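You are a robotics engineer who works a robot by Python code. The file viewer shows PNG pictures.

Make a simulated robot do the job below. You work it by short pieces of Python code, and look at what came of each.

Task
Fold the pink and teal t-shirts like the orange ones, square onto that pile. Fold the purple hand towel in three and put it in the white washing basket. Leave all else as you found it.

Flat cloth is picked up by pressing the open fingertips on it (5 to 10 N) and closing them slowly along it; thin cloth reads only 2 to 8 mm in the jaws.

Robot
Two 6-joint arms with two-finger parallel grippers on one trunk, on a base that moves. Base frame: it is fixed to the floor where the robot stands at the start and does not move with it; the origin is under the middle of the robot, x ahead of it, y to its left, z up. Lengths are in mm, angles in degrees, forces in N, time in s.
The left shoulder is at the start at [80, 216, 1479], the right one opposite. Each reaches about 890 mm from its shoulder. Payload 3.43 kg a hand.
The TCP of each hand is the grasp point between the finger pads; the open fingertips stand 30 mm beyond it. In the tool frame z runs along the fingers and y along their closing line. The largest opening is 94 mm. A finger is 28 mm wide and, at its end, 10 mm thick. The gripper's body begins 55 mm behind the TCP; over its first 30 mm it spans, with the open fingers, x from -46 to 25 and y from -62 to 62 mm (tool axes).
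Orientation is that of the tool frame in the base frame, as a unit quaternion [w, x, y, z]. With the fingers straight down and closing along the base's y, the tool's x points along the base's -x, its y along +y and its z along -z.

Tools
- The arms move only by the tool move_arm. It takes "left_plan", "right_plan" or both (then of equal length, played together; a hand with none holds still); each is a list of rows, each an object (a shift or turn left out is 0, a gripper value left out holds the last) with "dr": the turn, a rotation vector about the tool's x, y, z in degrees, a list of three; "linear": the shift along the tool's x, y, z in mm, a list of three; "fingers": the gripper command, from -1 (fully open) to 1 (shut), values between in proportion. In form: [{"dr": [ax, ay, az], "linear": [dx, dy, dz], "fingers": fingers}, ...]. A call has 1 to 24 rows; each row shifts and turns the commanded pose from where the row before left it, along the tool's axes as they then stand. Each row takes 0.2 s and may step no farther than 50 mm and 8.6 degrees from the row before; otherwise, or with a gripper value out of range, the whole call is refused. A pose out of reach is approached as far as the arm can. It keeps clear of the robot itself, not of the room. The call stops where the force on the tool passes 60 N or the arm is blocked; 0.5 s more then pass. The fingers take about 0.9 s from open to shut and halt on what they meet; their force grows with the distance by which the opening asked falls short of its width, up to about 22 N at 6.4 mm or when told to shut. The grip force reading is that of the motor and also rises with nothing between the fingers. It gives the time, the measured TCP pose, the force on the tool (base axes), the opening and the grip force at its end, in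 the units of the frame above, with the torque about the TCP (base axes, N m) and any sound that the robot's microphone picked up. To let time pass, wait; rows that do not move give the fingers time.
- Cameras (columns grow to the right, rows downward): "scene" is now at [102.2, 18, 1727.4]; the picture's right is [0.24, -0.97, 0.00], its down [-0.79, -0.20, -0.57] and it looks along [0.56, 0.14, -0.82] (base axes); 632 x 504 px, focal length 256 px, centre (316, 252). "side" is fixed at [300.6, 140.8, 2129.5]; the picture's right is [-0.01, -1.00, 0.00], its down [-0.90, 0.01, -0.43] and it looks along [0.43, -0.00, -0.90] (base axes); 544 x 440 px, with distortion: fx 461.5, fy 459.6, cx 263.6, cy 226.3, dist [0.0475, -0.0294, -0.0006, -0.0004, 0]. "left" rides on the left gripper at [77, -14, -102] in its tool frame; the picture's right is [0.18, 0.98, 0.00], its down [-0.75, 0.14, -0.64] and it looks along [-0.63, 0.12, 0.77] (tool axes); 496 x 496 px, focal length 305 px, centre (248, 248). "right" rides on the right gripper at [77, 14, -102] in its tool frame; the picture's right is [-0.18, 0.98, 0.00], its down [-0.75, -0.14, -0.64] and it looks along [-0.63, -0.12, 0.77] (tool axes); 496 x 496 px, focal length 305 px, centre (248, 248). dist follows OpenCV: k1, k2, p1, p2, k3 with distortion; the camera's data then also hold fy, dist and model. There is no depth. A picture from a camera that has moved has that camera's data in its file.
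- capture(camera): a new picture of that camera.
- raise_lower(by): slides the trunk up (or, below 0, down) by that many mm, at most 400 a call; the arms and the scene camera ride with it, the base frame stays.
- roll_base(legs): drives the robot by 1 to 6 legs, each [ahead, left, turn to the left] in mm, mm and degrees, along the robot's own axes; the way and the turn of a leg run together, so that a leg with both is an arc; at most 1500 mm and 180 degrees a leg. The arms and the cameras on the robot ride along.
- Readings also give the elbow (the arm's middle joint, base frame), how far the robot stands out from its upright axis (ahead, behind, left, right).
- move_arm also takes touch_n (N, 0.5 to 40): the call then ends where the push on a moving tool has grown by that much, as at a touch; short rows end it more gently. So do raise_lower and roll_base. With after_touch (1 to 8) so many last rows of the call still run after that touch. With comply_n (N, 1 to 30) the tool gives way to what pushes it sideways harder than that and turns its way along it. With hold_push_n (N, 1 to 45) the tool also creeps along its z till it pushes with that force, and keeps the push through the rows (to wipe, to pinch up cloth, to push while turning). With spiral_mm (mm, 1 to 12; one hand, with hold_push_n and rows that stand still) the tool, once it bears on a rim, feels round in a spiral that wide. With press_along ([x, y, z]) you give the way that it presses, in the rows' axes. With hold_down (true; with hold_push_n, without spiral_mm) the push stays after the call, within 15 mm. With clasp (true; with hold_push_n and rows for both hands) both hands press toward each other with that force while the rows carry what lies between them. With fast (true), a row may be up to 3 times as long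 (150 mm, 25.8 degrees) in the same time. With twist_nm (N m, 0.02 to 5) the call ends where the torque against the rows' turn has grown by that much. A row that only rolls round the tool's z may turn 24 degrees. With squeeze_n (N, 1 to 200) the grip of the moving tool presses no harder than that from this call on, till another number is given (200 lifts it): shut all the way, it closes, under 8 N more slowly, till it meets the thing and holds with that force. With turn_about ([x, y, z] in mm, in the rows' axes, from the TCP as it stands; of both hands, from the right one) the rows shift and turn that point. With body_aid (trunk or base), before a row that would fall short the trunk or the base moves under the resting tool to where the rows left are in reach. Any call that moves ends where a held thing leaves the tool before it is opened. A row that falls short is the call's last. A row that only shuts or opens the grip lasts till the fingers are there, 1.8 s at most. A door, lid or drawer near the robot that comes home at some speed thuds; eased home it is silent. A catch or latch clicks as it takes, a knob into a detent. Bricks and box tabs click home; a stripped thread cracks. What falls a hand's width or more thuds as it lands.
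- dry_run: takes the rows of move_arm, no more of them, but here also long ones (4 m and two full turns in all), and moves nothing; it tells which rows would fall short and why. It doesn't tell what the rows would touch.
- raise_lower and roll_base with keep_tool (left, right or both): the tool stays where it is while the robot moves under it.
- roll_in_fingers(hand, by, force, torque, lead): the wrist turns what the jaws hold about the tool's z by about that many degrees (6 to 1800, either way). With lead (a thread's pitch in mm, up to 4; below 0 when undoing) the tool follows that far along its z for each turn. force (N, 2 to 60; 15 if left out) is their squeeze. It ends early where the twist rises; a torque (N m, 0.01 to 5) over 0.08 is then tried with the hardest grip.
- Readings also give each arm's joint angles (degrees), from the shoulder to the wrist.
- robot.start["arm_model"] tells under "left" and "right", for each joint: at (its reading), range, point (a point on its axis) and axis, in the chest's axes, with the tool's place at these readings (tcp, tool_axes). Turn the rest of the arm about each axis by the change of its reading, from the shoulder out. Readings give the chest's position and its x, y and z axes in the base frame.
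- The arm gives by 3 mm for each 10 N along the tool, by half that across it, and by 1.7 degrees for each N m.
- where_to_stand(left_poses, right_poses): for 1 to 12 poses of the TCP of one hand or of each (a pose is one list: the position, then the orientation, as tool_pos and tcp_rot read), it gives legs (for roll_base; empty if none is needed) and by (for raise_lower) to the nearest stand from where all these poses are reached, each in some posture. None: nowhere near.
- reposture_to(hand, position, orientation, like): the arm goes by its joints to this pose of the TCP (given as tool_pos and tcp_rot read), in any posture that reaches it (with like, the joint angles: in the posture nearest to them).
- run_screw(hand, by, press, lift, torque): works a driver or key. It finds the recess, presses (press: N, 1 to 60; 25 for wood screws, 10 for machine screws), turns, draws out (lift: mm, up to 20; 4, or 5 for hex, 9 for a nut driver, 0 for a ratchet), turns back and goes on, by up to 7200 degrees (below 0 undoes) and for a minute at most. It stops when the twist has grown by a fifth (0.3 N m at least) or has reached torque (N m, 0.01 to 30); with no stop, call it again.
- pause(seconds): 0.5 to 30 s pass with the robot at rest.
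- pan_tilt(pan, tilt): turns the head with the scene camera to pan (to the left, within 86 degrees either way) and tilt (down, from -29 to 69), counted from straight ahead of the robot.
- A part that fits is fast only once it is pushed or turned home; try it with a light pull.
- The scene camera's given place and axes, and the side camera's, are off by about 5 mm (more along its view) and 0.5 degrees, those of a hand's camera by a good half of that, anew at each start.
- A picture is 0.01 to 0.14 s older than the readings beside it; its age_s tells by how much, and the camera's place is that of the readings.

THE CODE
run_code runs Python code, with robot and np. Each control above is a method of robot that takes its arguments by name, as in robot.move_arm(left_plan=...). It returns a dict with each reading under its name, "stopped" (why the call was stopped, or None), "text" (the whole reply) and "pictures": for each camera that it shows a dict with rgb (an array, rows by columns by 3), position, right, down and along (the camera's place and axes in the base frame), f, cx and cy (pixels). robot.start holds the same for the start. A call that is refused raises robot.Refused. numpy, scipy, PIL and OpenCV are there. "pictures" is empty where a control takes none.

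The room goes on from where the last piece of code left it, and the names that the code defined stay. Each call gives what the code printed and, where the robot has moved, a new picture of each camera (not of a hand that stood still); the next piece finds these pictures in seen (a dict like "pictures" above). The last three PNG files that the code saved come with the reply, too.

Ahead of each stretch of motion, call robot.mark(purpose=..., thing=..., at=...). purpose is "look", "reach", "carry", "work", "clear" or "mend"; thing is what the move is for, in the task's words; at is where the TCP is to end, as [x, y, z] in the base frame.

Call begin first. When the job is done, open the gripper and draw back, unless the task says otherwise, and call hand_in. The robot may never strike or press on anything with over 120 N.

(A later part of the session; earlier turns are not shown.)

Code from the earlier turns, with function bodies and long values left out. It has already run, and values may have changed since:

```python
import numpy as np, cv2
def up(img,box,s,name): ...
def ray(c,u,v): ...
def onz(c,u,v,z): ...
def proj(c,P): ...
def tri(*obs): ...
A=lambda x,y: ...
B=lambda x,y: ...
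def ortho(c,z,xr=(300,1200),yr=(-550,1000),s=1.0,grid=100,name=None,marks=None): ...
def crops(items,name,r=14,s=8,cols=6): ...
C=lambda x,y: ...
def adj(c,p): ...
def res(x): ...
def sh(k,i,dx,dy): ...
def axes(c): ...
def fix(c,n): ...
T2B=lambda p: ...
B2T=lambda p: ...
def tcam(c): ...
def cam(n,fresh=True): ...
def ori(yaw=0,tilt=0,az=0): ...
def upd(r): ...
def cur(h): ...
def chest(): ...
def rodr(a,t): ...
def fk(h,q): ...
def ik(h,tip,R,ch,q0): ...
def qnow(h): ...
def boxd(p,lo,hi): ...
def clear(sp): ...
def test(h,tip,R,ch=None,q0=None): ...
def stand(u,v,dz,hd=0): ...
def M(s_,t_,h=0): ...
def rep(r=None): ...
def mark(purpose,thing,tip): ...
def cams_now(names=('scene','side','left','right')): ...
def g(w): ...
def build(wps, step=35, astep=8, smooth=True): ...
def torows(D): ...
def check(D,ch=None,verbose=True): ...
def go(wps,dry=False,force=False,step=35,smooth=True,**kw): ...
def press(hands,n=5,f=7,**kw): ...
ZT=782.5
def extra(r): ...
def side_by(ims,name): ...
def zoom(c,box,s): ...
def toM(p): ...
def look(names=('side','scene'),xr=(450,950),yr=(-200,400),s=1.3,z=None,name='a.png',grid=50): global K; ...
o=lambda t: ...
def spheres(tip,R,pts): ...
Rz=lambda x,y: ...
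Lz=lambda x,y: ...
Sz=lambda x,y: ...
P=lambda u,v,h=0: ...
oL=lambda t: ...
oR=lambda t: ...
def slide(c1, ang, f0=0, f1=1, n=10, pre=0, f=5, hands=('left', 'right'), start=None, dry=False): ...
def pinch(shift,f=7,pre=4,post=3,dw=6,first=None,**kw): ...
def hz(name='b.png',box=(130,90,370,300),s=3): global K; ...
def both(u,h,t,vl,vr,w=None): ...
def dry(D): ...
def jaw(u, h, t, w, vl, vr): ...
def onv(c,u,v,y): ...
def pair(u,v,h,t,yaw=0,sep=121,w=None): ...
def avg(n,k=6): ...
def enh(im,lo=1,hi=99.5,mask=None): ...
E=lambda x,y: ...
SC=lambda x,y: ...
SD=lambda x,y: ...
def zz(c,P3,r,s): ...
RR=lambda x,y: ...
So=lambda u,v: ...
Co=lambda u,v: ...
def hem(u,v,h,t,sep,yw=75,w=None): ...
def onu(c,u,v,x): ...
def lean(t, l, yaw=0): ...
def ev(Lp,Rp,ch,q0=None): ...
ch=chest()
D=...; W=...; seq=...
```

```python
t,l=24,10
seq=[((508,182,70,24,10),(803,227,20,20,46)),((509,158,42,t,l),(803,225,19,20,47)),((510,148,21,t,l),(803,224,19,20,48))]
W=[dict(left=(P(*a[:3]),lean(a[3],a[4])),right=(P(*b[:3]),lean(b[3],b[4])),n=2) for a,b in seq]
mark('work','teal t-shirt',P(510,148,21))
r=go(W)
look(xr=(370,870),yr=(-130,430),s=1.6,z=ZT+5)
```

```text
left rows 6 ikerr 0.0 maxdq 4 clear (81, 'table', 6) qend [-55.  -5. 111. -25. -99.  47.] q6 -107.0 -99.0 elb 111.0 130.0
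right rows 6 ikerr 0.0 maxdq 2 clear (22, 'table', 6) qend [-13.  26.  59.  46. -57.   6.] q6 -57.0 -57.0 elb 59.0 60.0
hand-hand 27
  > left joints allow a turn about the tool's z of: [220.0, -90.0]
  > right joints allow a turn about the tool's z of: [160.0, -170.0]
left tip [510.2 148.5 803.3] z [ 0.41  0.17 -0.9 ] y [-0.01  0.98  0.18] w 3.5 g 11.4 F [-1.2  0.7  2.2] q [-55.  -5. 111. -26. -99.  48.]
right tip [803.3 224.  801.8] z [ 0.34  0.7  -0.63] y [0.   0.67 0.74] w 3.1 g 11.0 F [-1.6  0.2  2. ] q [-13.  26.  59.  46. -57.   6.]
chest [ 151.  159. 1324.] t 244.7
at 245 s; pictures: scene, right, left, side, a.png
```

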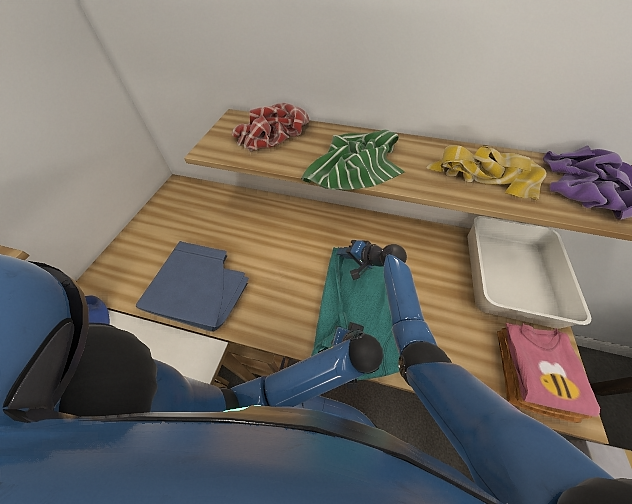

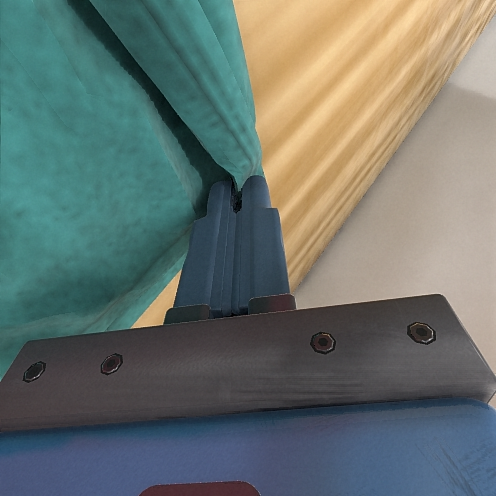

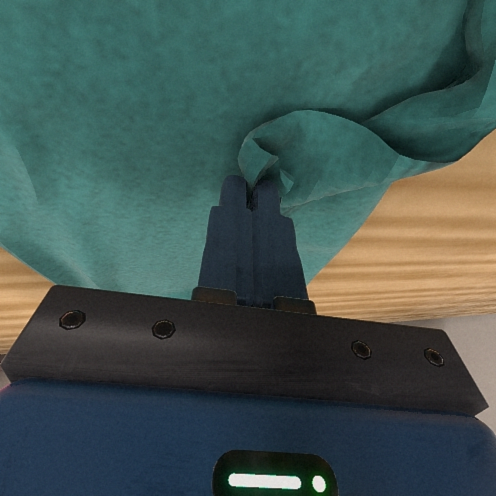

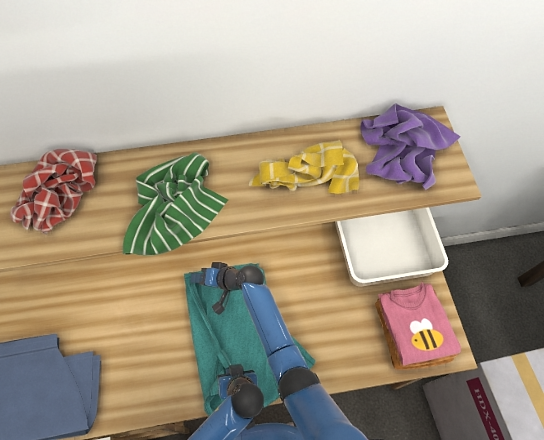

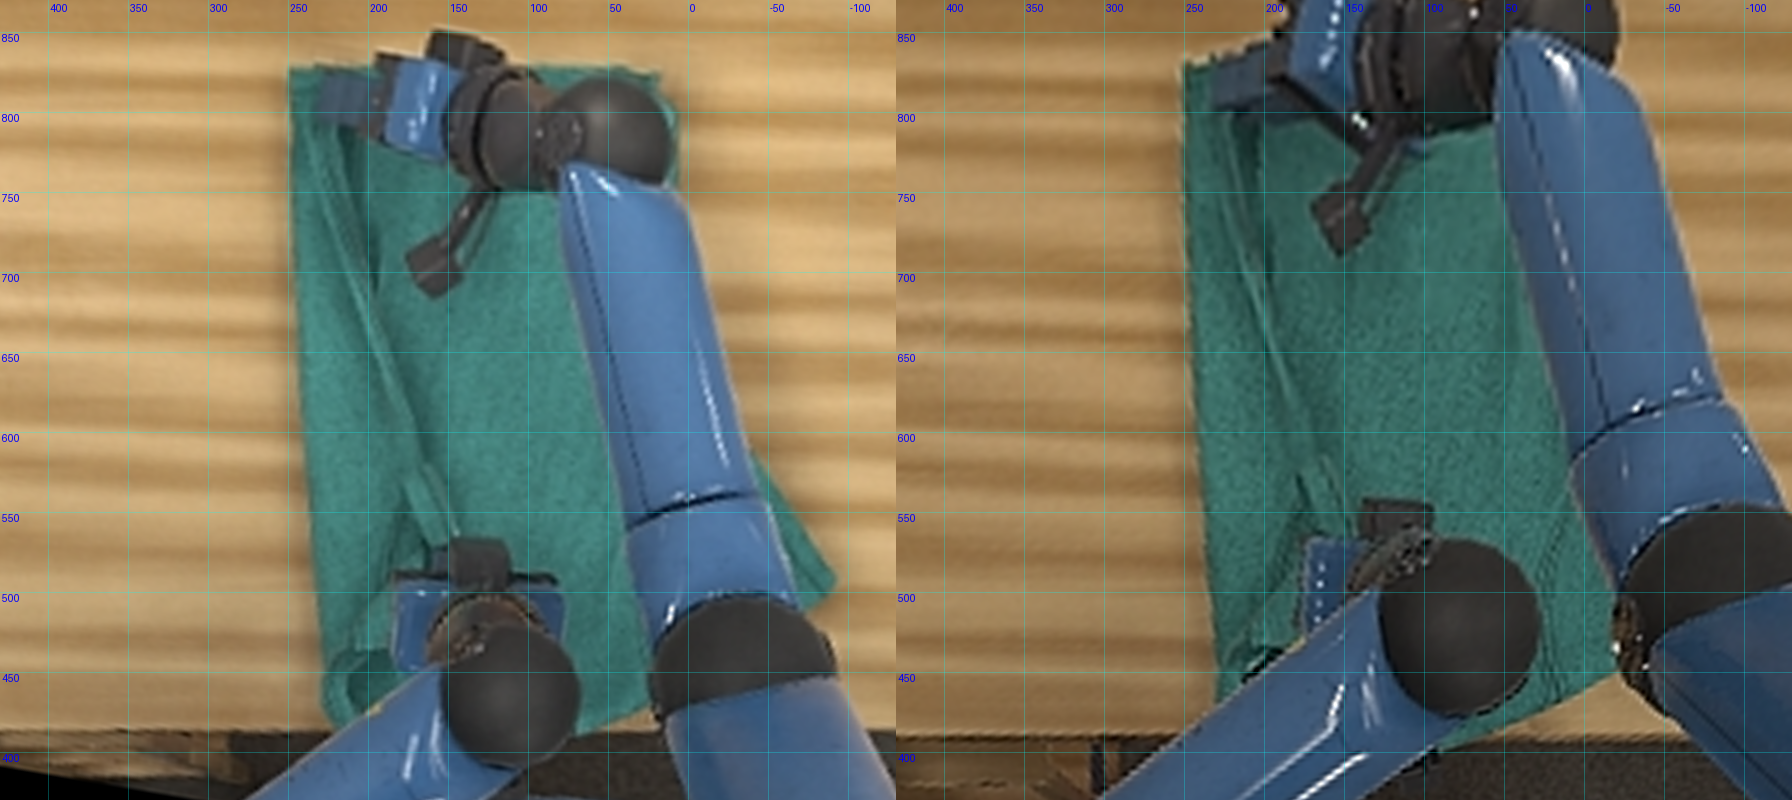

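```python
W=[dict(left=(P(510,146,21),lean(23,9),24),right=(P(803,221,24),lean(20,48),22),n=1),
   dict(left=(P(510,143,21),lean(22,8),24),right=(P(803,218,27),lean(20,47),22),n=2),
   dict(left=(P(510,118,23),lean(19,2),24),right=(P(801,185,30),lean(20,42),22),n=3),
   dict(left=(P(520,105,55),lean(20,-4),28),right=(P(780,140,55),lean(20,28),28),n=2)]
D=go(W,dry=True);dry(D)
```

```text
left rows 8 ikerr 0.0 maxdq 3 clear (80, 'table', 0) qend [-51.  -2. 116. -13. -98.  48.] q6 -99.0 -97.0 elb 111.0 116.0
right rows 8 ikerr 0.0 maxdq 9 clear (22, 'table', 0) qend [-11.  20.  83.  22. -77.  16.] q6 -77.0 -57.0 elb 59.0 83.0
hand-hand 12
every row is in reach
at 245 s; pictures: scene, side
```

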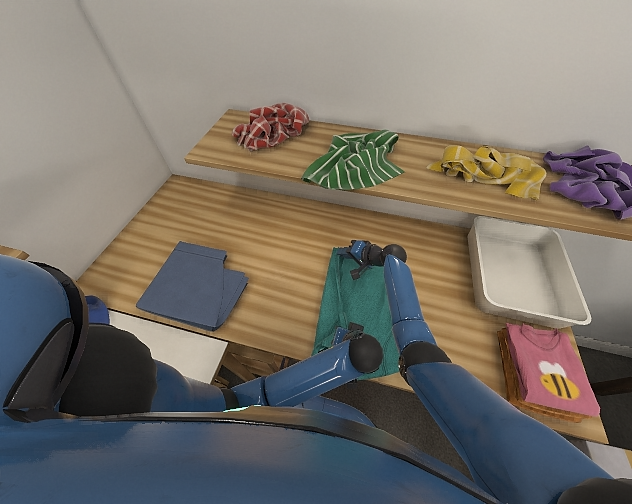

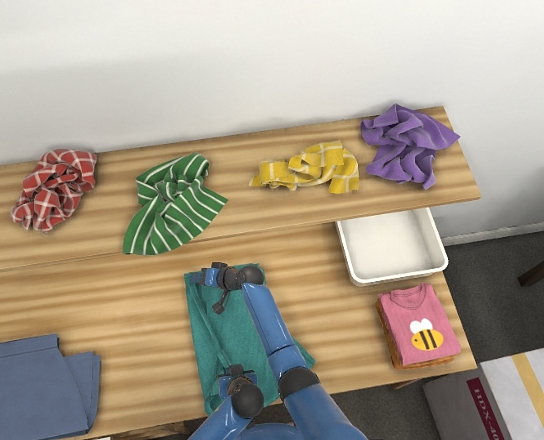

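```python
W=[dict(left=(P(510,146,21),lean(23,9),24),right=(P(803,221,24),lean(20,48),22),n=1),
   dict(left=(P(510,143,21),lean(22,7),24),right=(P(803,218,27),lean(20,48),22),n=2),
   dict(left=(P(510,118,23),lean(19,0),24),right=(P(801,185,30),lean(20,45),22),n=3),
   dict(left=(P(520,105,55),lean(20,-7),28),right=(P(775,125,55),lean(20,30),28),n=3)]
mark('clear','teal t-shirt',P(520,105,55))
r=go(W)
look(xr=(370,870),yr=(-130,430),s=1.6,z=ZT+5)
```

```text
left rows 9 ikerr 0.0 maxdq 2 clear (80, 'table', 0) qend [-49.  -3. 118. -11. -96.  48.] q6 -99.0 -95.0 elb 111.0 118.0
right rows 9 ikerr 0.0 maxdq 7 clear (22, 'table', 0) qend [ -9.  19.  84.  25. -78.  14.] q6 -78.0 -57.0 elb 59.0 84.0
hand-hand 24
  > left joints allow a turn about the tool's z of: [220.0, -50.0]
  > right joints allow a turn about the tool's z of: [150.0, -180.0]
left tip [520.  105.1 837.5] z [ 0.34 -0.12 -0.93] y [ 0.    0.99 -0.12] w 27.3 g 0.1 F [-1.5  0.4 -0.6] q [-49.  -3. 118. -10. -96.  48.]
right tip [774.5 123.9 836.8] z [ 0.35  0.47 -0.81] y [-0.    0.86  0.5 ] w 28.3 g 0.0 F [ 0.2 -0.   2.5] q [ -8.  18.  84.  25. -77.  14.]
chest [ 151.  159. 1324.] t 247.4
at 247 s; pictures: scene, right, left, side, a.png
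```

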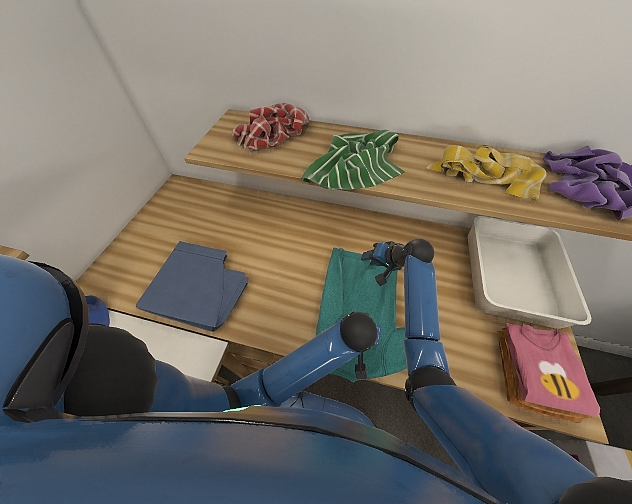

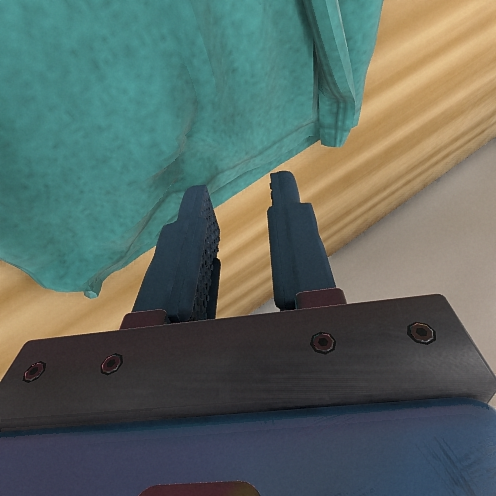

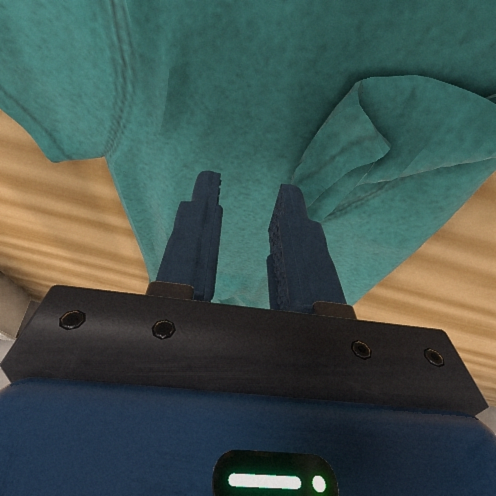

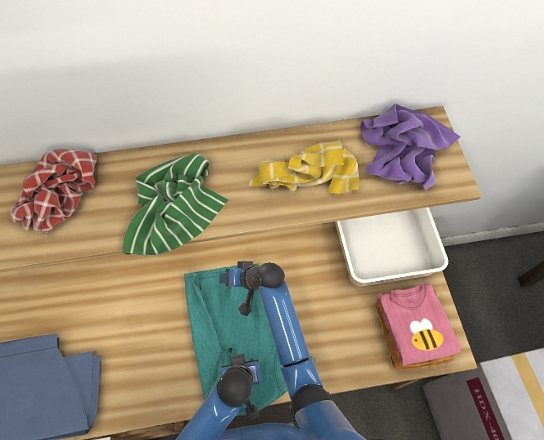

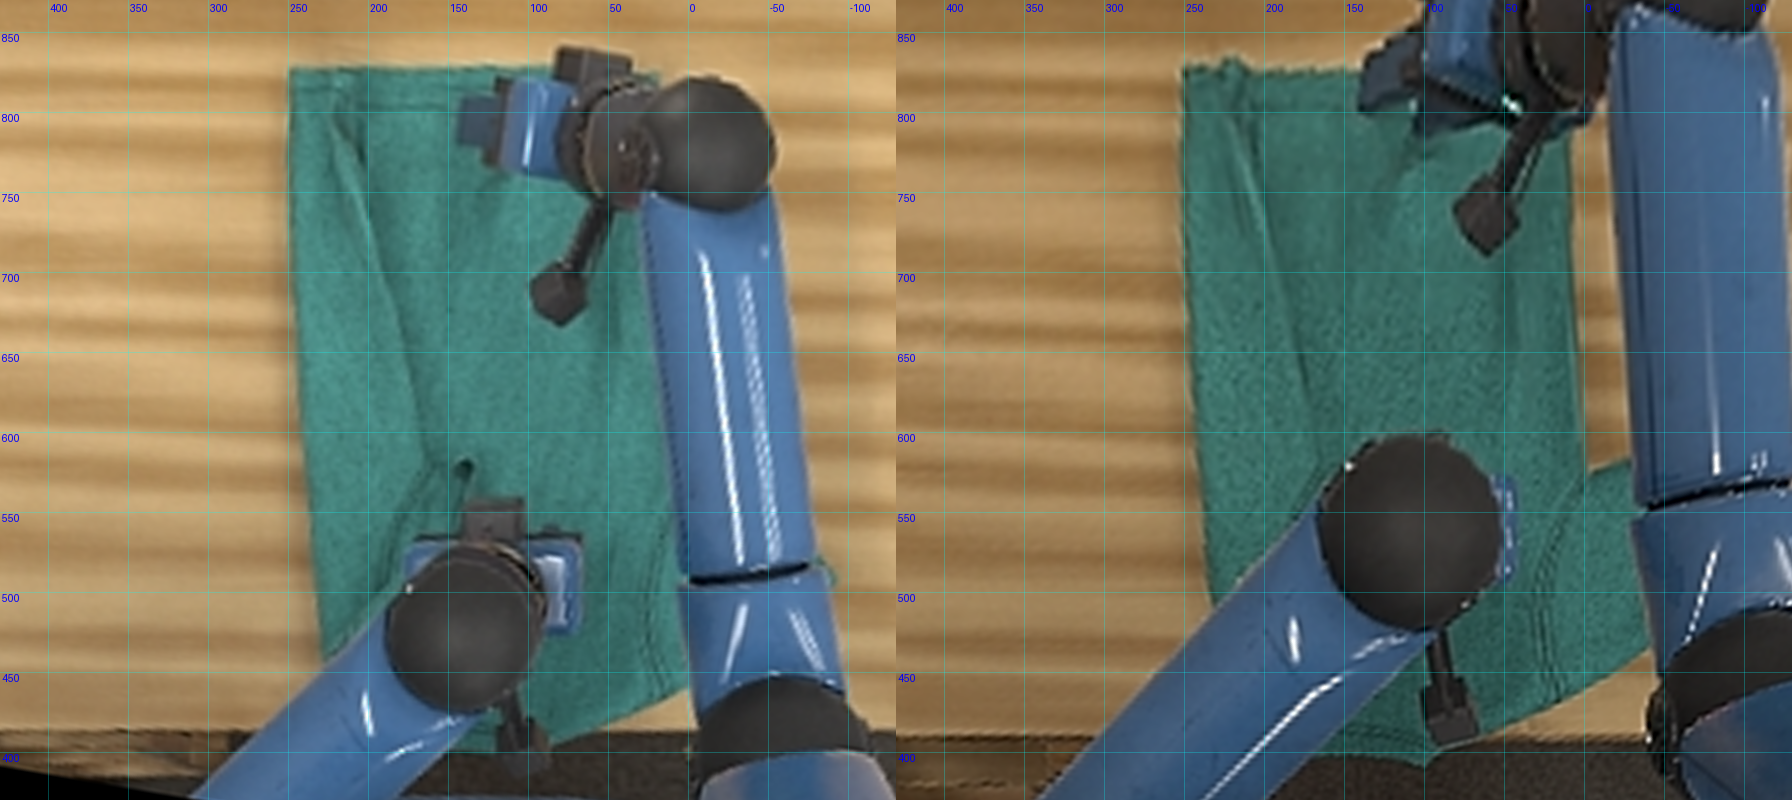

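```python
L=avg('left',6);Rr=avg('right',6);Sd=avg('side',6)
side_by([enh(zoom(L,(250,40,496,286),3.5)),enh(zoom(Rr,(220,0,420,200),4.3))],'a.png')
side_by([ortho(L,ZT+10,xr=(420,640),yr=(60,280),s=4,grid=20),ortho(Rr,ZT+10,xr=(660,880),yr=(100,320),s=4,grid=20)],'b.png')
enh(ortho(Sd,ZT+10,xr=(520,860),yr=(60,290),s=3.5,grid=0)).save('c.png')
```

```text
at 247 s; pictures: a.png, b.png, c.png
```

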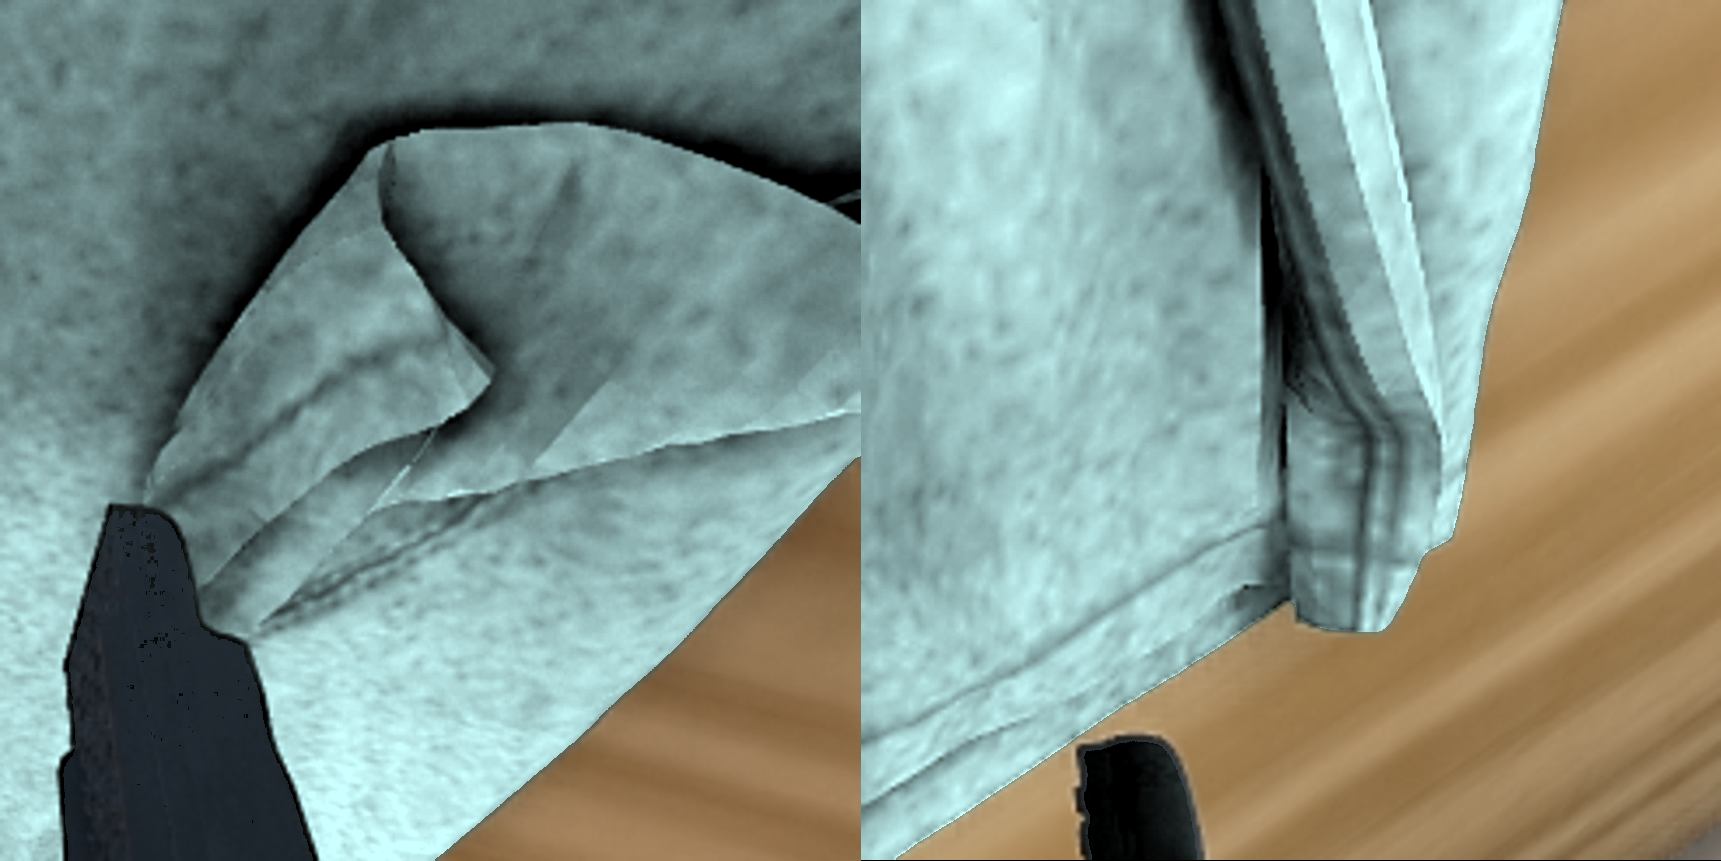

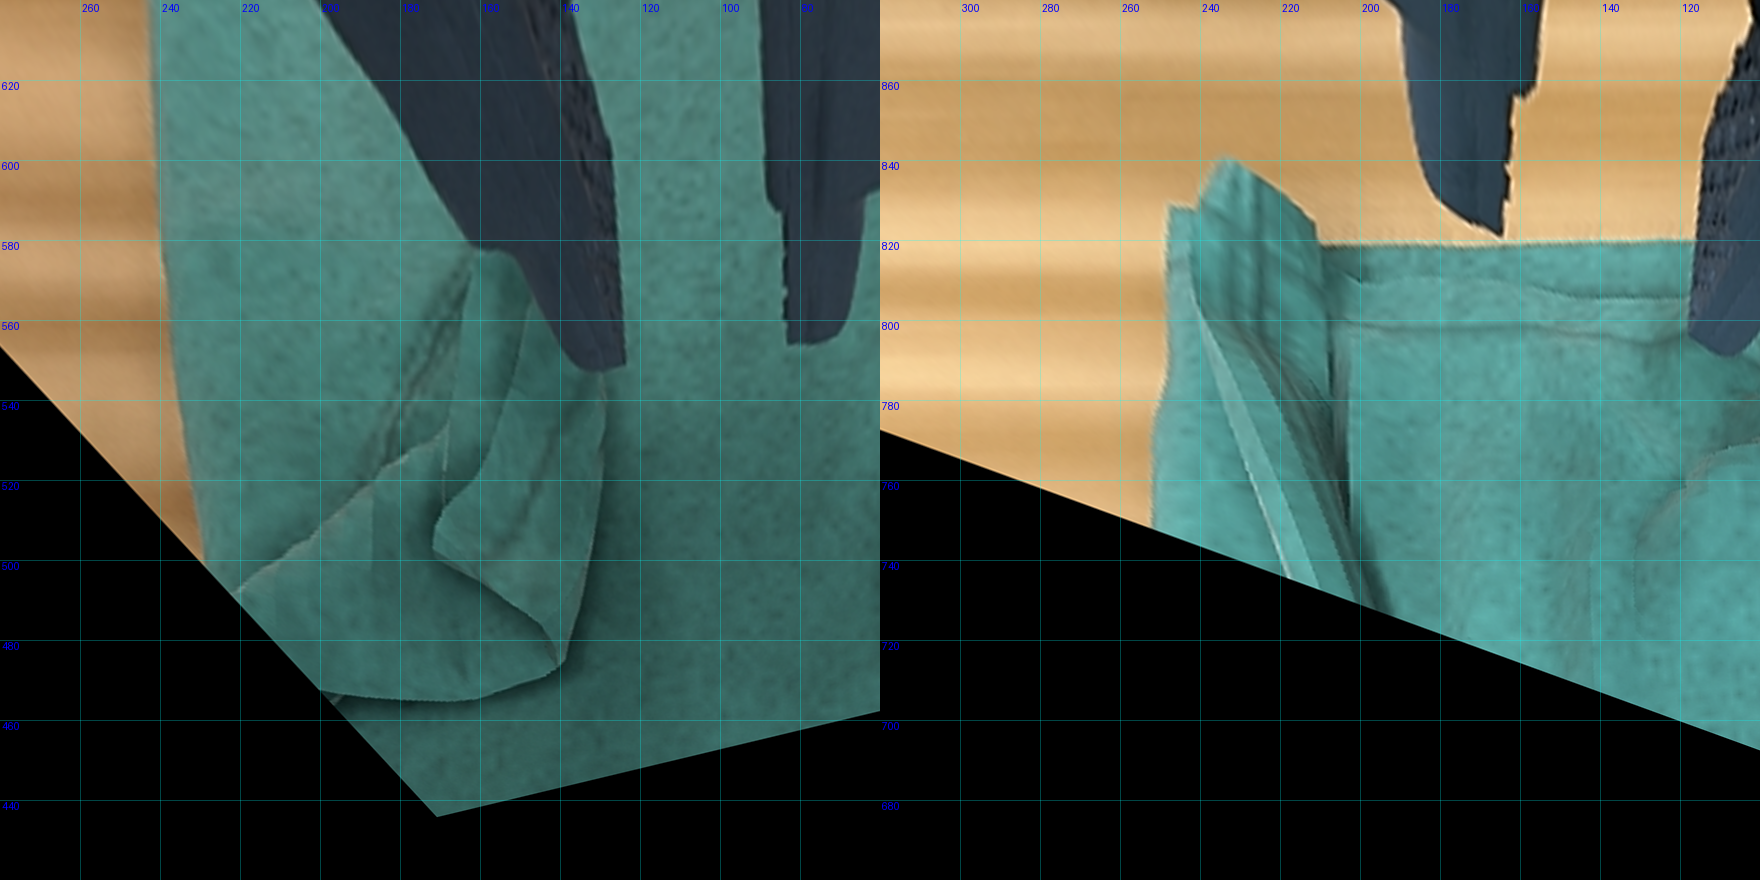

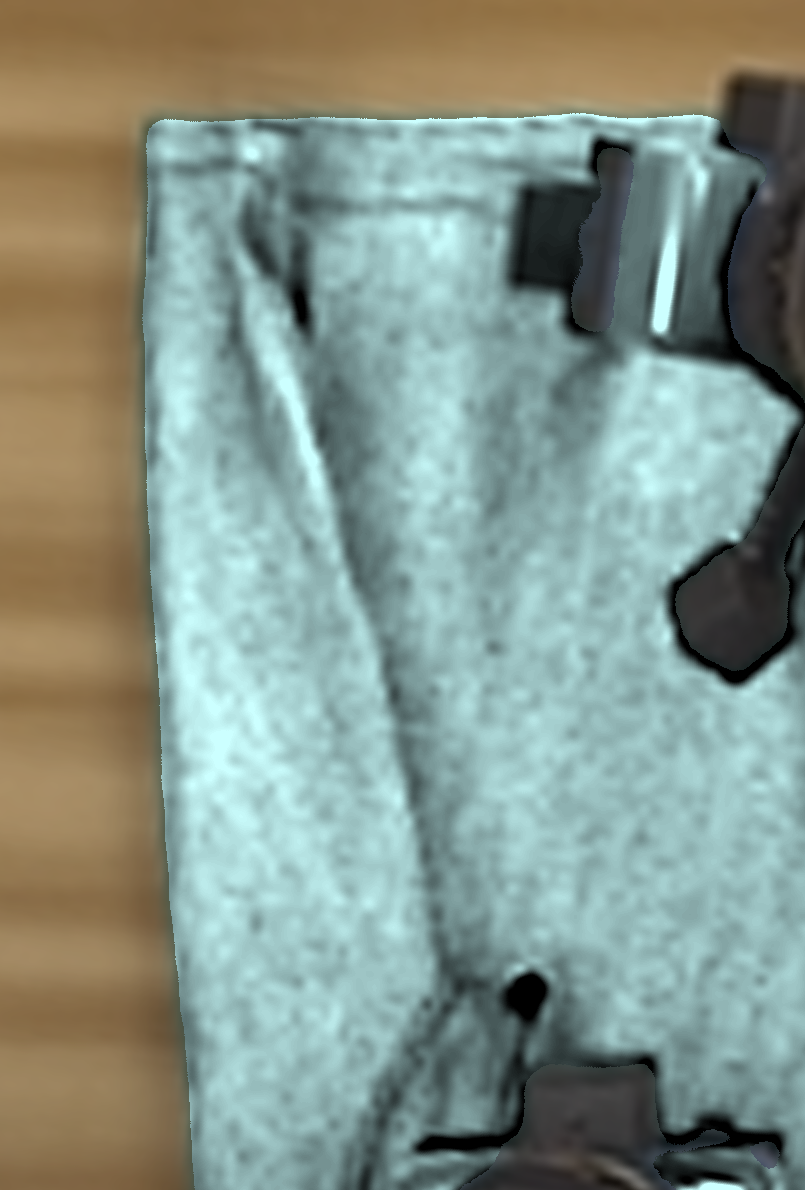

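```python
W=[dict(left=(P(503,180,52),lean(14,-8),12),right=(P(800,220,44),lean(14,14),12),n=3),
   dict(left=(P(498,200,34),lean(11,-10),8),right=(P(807,243,30),lean(13,8),8),n=1),
   dict(left=(P(497,199,15),lean(10,-12),8),right=(P(808,244,15),lean(12,6),8),n=2),
   dict(left=(P(497,150,13),lean(10,-15),8),right=(P(808,208,12),lean(12,8),8),n=4),
   dict(left=(P(497,98,12),lean(10,-20),8),right=(P(808,168,11),lean(12,12),8),n=4),
   dict(left=(P(515,80,50),lean(14,-22),16),right=(P(785,110,50),lean(12,12),16),n=2)]
D=go(W,dry=True);dry(D)
```

```text
left rows 17 ikerr 0.0 maxdq 6 clear (65, 'table', 14) qend [-43.  -6. 118.   6. -87.  46.] q6 -99.0 -84.0 elb 114.0 126.0
right rows 17 ikerr 0.0 maxdq 14 clear (21, 'shelf', 17) qend [-13.  28.  75.   9. -89.  15.] q6 -89.0 -70.0 elb 38.0 84.0
hand-hand 25
every row is in reach
at 247 s; pictures: scene, side
```

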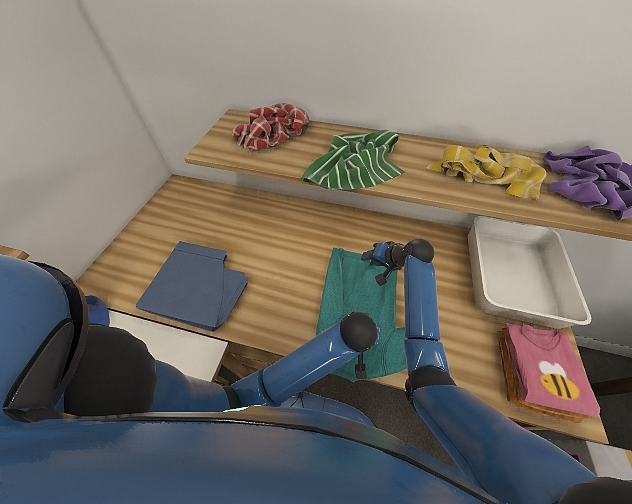

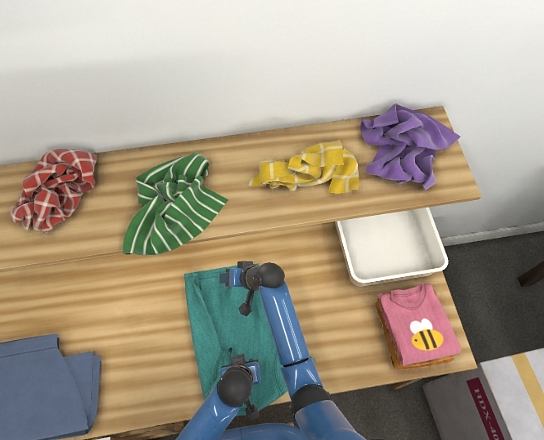

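```python
mark('mend','teal t-shirt',P(497,98,12))
L0,R0c=L,Rr
r=go(W[:2])
L=avg('left',4);Rr=avg('right',4)
side_by([enh(zoom(L,(50,0,400,300),2.5)),enh(zoom(Rr,(50,0,400,300),2.5))],'a.png')
```

```text
left rows 4 ikerr 0.0 maxdq 6 clear (99, 'table', 4) qend [-31. -14. 125.   3. -97.  33.] q6 -99.0 -96.0 elb 118.0 126.0
right rows 4 ikerr 0.0 maxdq 14 clear (25, 'shelf', 3) qend [-27.  42.  47.   1. -74.  28.] q6 -79.0 -74.0 elb 47.0 84.0
hand-hand 25
  > left joints allow a turn about the tool's z of: [200.0, -140.0]
  > right joints allow a turn about the tool's z of: [140.0, -200.0]
left tip [497.6 199.2 816.3] z [ 0.19 -0.17 -0.97] y [-0.    0.98 -0.17] w 7.7 g 0.0 F [-1.9 -0.1  0.6] q [-31. -14. 125.   3. -96.  33.]
right tip [806.6 243.  812.4] z [ 0.22  0.13 -0.97] y [0.   0.99 0.13] w 7.3 g 0.1 F [-1.2  0.7  0.6] q [-27.  43.  46.   1. -74.  28.]
chest [ 150.  158. 1324.] t 248.7
at 249 s; pictures: scene, right, left, side, a.png
```

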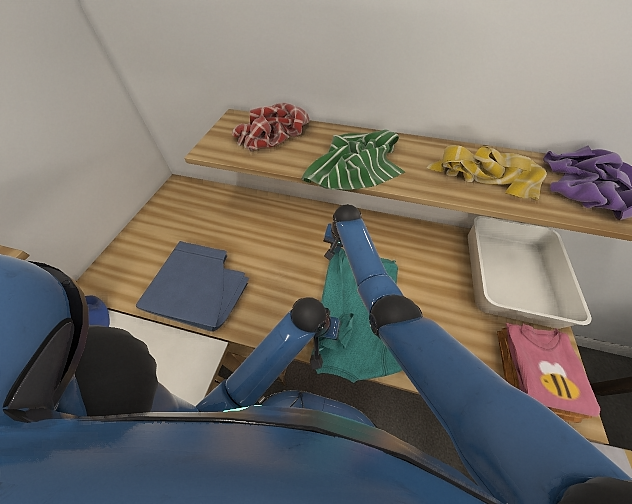

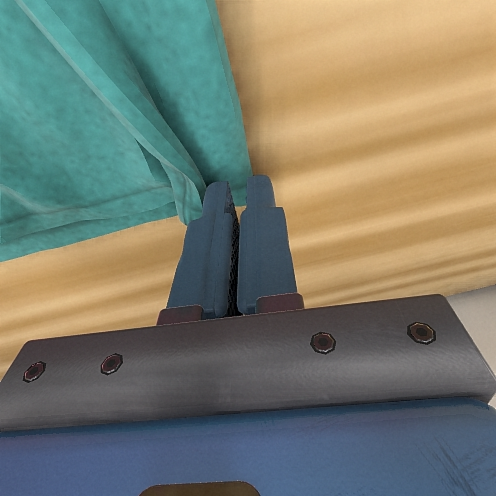

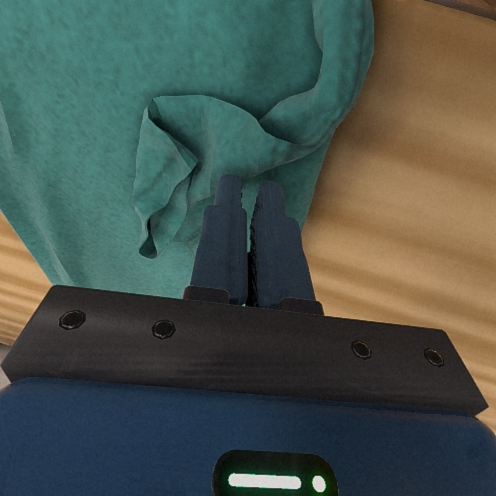

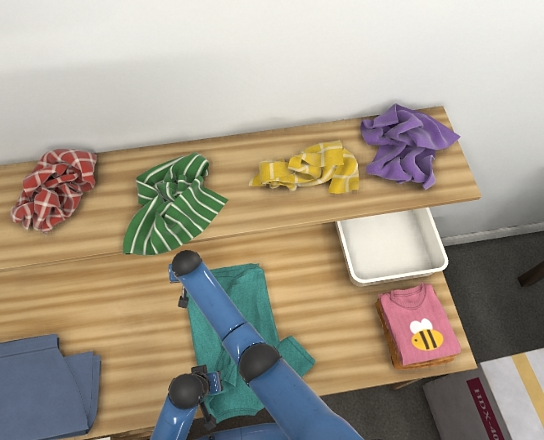

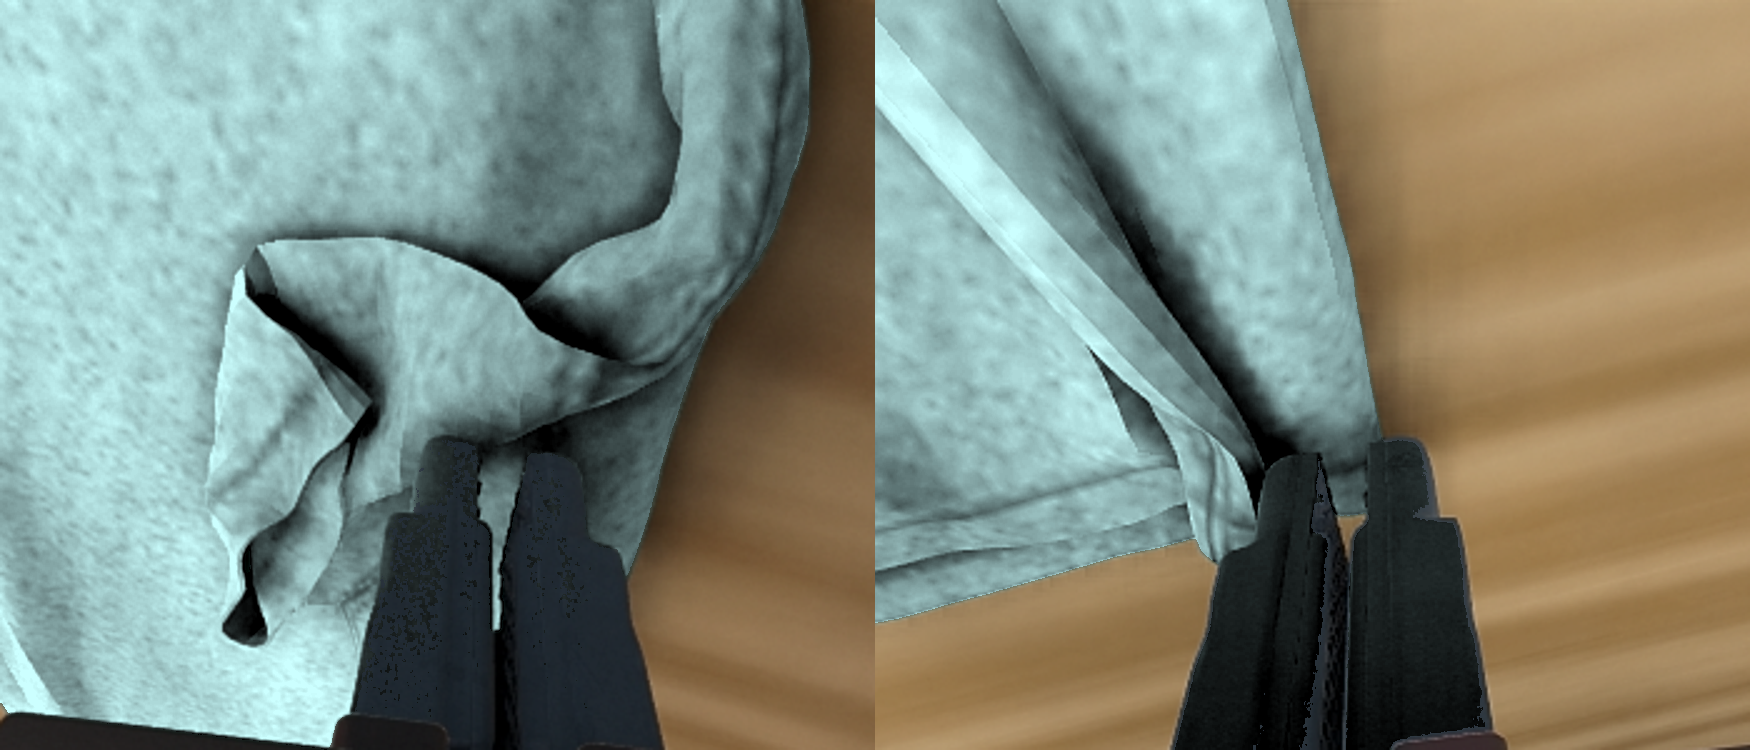

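```python
print(tri((L0,250+492/3.5,40+375/3.5),(L,50+370/2.5,405/2.5)))
print(tri((L0,250+392/3.5,40+140/3.5),(L,50+258/2.5,246/2.5)))
print(tri((L0,250+580/3.5,40+122/3.5),(L,50+385/2.5,238/2.5)))
ortho(L,ZT+12,xr=(380,620),yr=(60,280),s=4,grid=20,name='a.png')
```

```text
(array([496. , 167.9, 800.6]), [0.3, 0.3])
(array([473.3, 141.2, 792. ]), [0.3, 0.3])
(array([468.3, 164.3, 785. ]), [0.3, 0.3])
at 249 s; pictures: a.png
```

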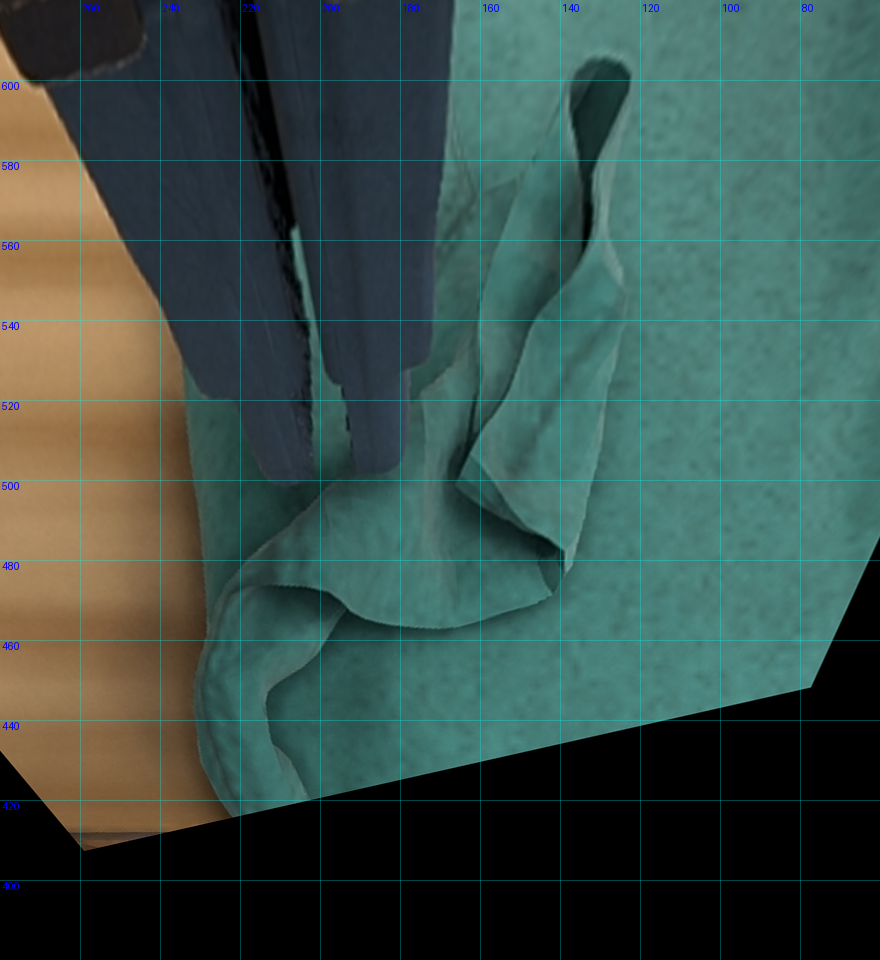

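```python
Sd=avg('side',8);Sc=avg('scene',8)
side_by([enh(ortho(c,ZT+12,xr=(360,620),yr=(60,300),s=3.5,grid=0)) for c in (Sd,Sc)],'a.png')
enh(zoom(L,(200,0,400,200),4.5),lo=0.2,hi=99.9).save('b.png')
print(np.round(L['position']))
```

```text
[396. 204. 931.]
at 249 s; pictures: a.png, b.png
```

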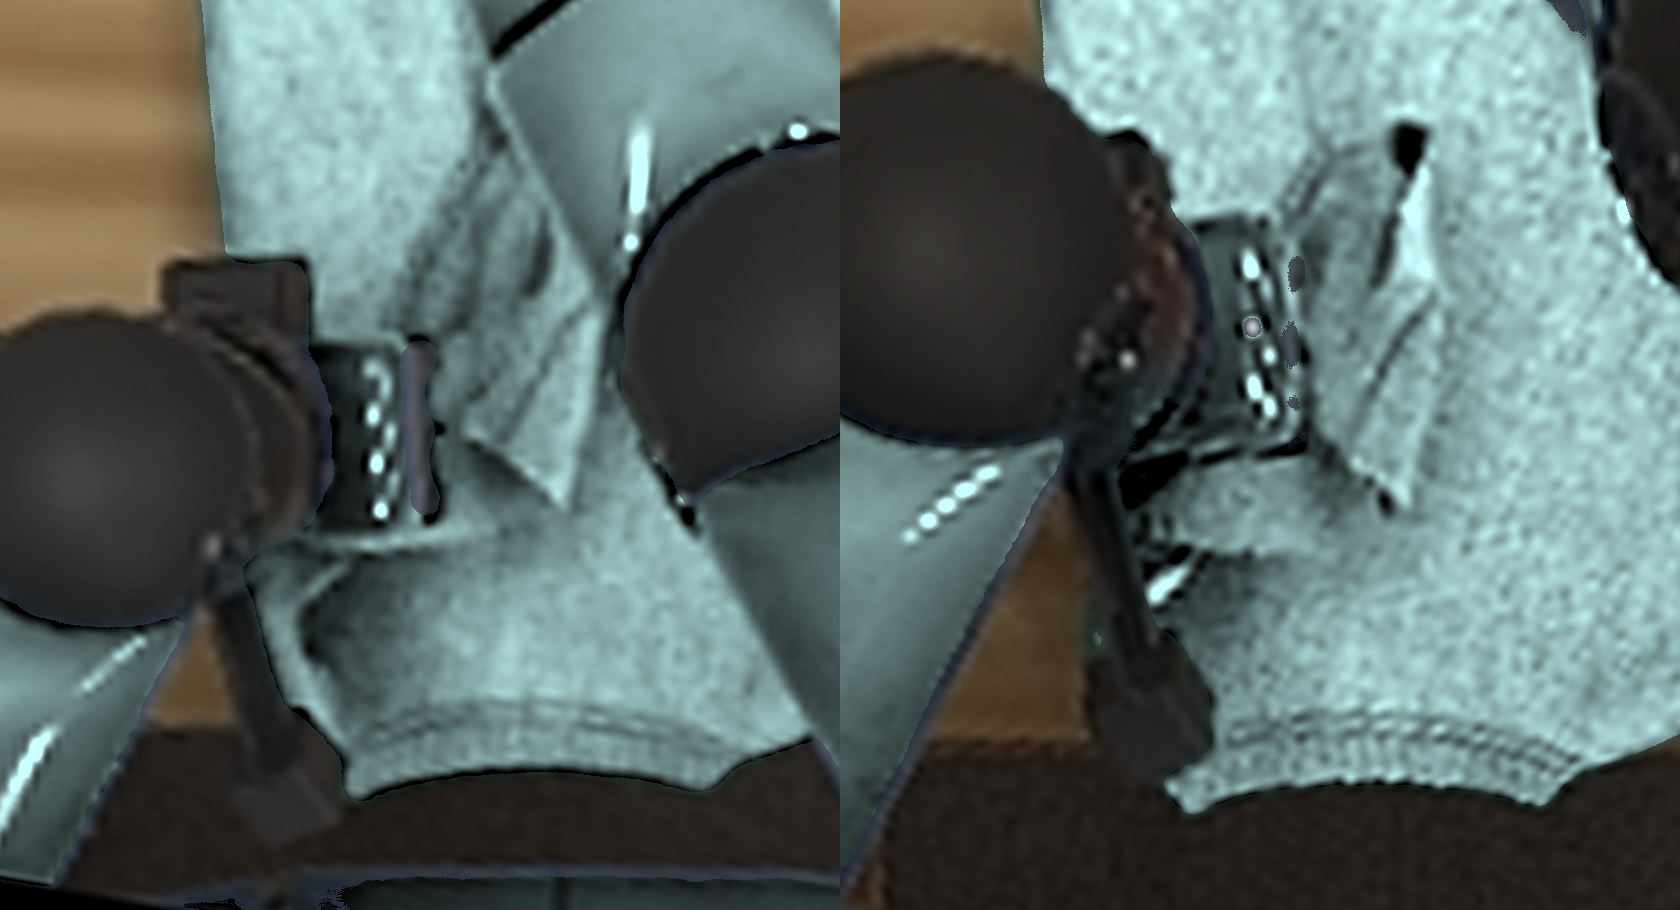

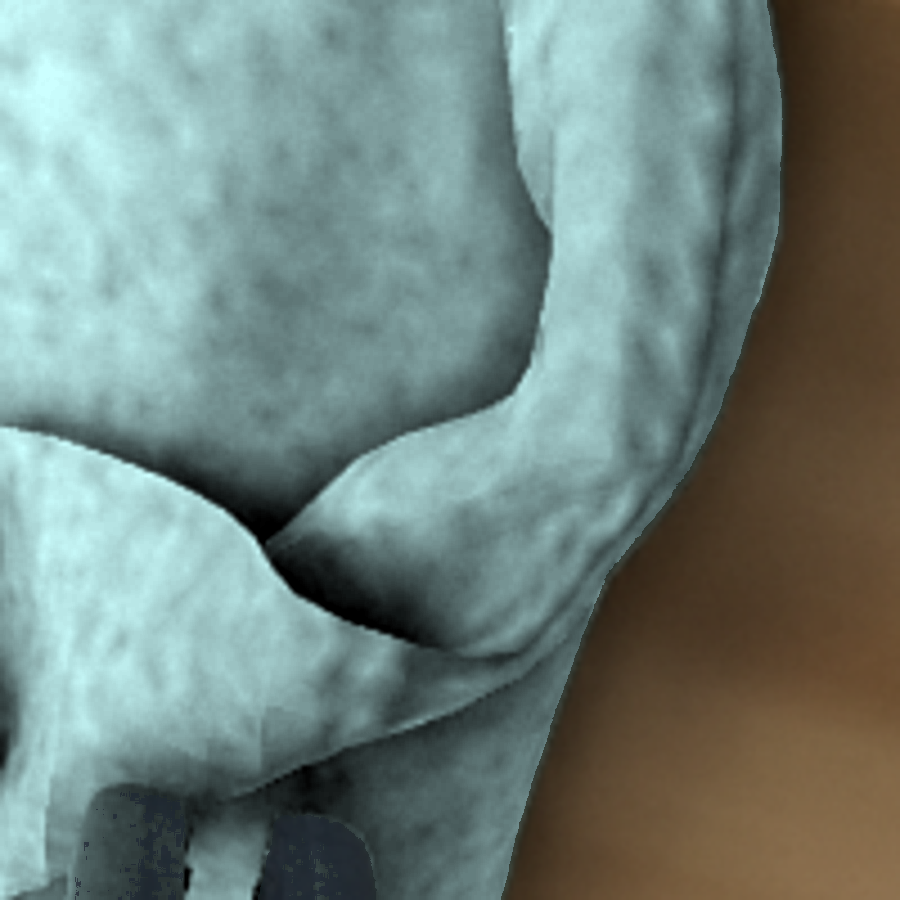

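```python
W=[dict(left=(P(496,206,15),lean(10,-10),8),right=(P(808,245,15),lean(12,6),8),n=2),
   dict(left=(P(470,198,13),lean(10,-10),8),right=(P(808,210,12),lean(12,8),8),n=3),
   dict(left=(P(440,182,12),lean(10,-10),8),right=(P(808,170,11),lean(12,12),8),n=4),
   dict(left=(P(446,184,34),lean(11,-10),8),right=(P(800,150,36),lean(14,14),8),n=1),
   dict(left=(P(478,196,36),lean(11,-10),8),right=(P(780,120,48),lean(16,16),12),n=2)]
r=go(W)
L=avg('left',4);Rr=avg('right',4)
side_by([enh(zoom(L,(50,0,400,300),2.5)),enh(zoom(Rr,(146,0,496,300),2.5))],'a.png')
Sd=avg('side',6);Sc=avg('scene',6)
side_by([enh(ortho(c,ZT+10,xr=(360,860),yr=(0,300),s=2.2,grid=0)) for c in (Sd,Sc)],'b.png')
```

```text
left rows 12 ikerr 0.0 maxdq 4 clear (78, 'table', 6) qend [-34. -16. 127.   2. -96.  36.] q6 -97.0 -92.0 elb 122.0 129.0
right rows 12 ikerr 0.0 maxdq 13 clear (27, 'shelf', 0) qend [-13.  24.  80.  11. -84.  16.] q6 -84.0 -70.0 elb 37.0 80.0
hand-hand 69
  > left joints allow a turn about the tool's z of: [200.0, -130.0]
  > right joints allow a turn about the tool's z of: [150.0, -180.0]
left tip [478.9 197.1 818.7] z [ 0.19 -0.17 -0.97] y [ 0.    0.98 -0.17] w 7.7 g 0.1 F [-3.2  1.1  0.4] q [-34. -16. 127.   2. -96.  35.]
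right tip [780.6 120.5 830.2] z [ 0.27  0.27 -0.92] y [-0.    0.96  0.28] w 12.2 g 0.0 F [-0.7  0.1  2.4] q [-13.  24.  80.  12. -84.  16.]
chest [ 151.  159. 1324.] t 251.8
at 252 s; pictures: scene, right, left, side, a.png, b.png
```

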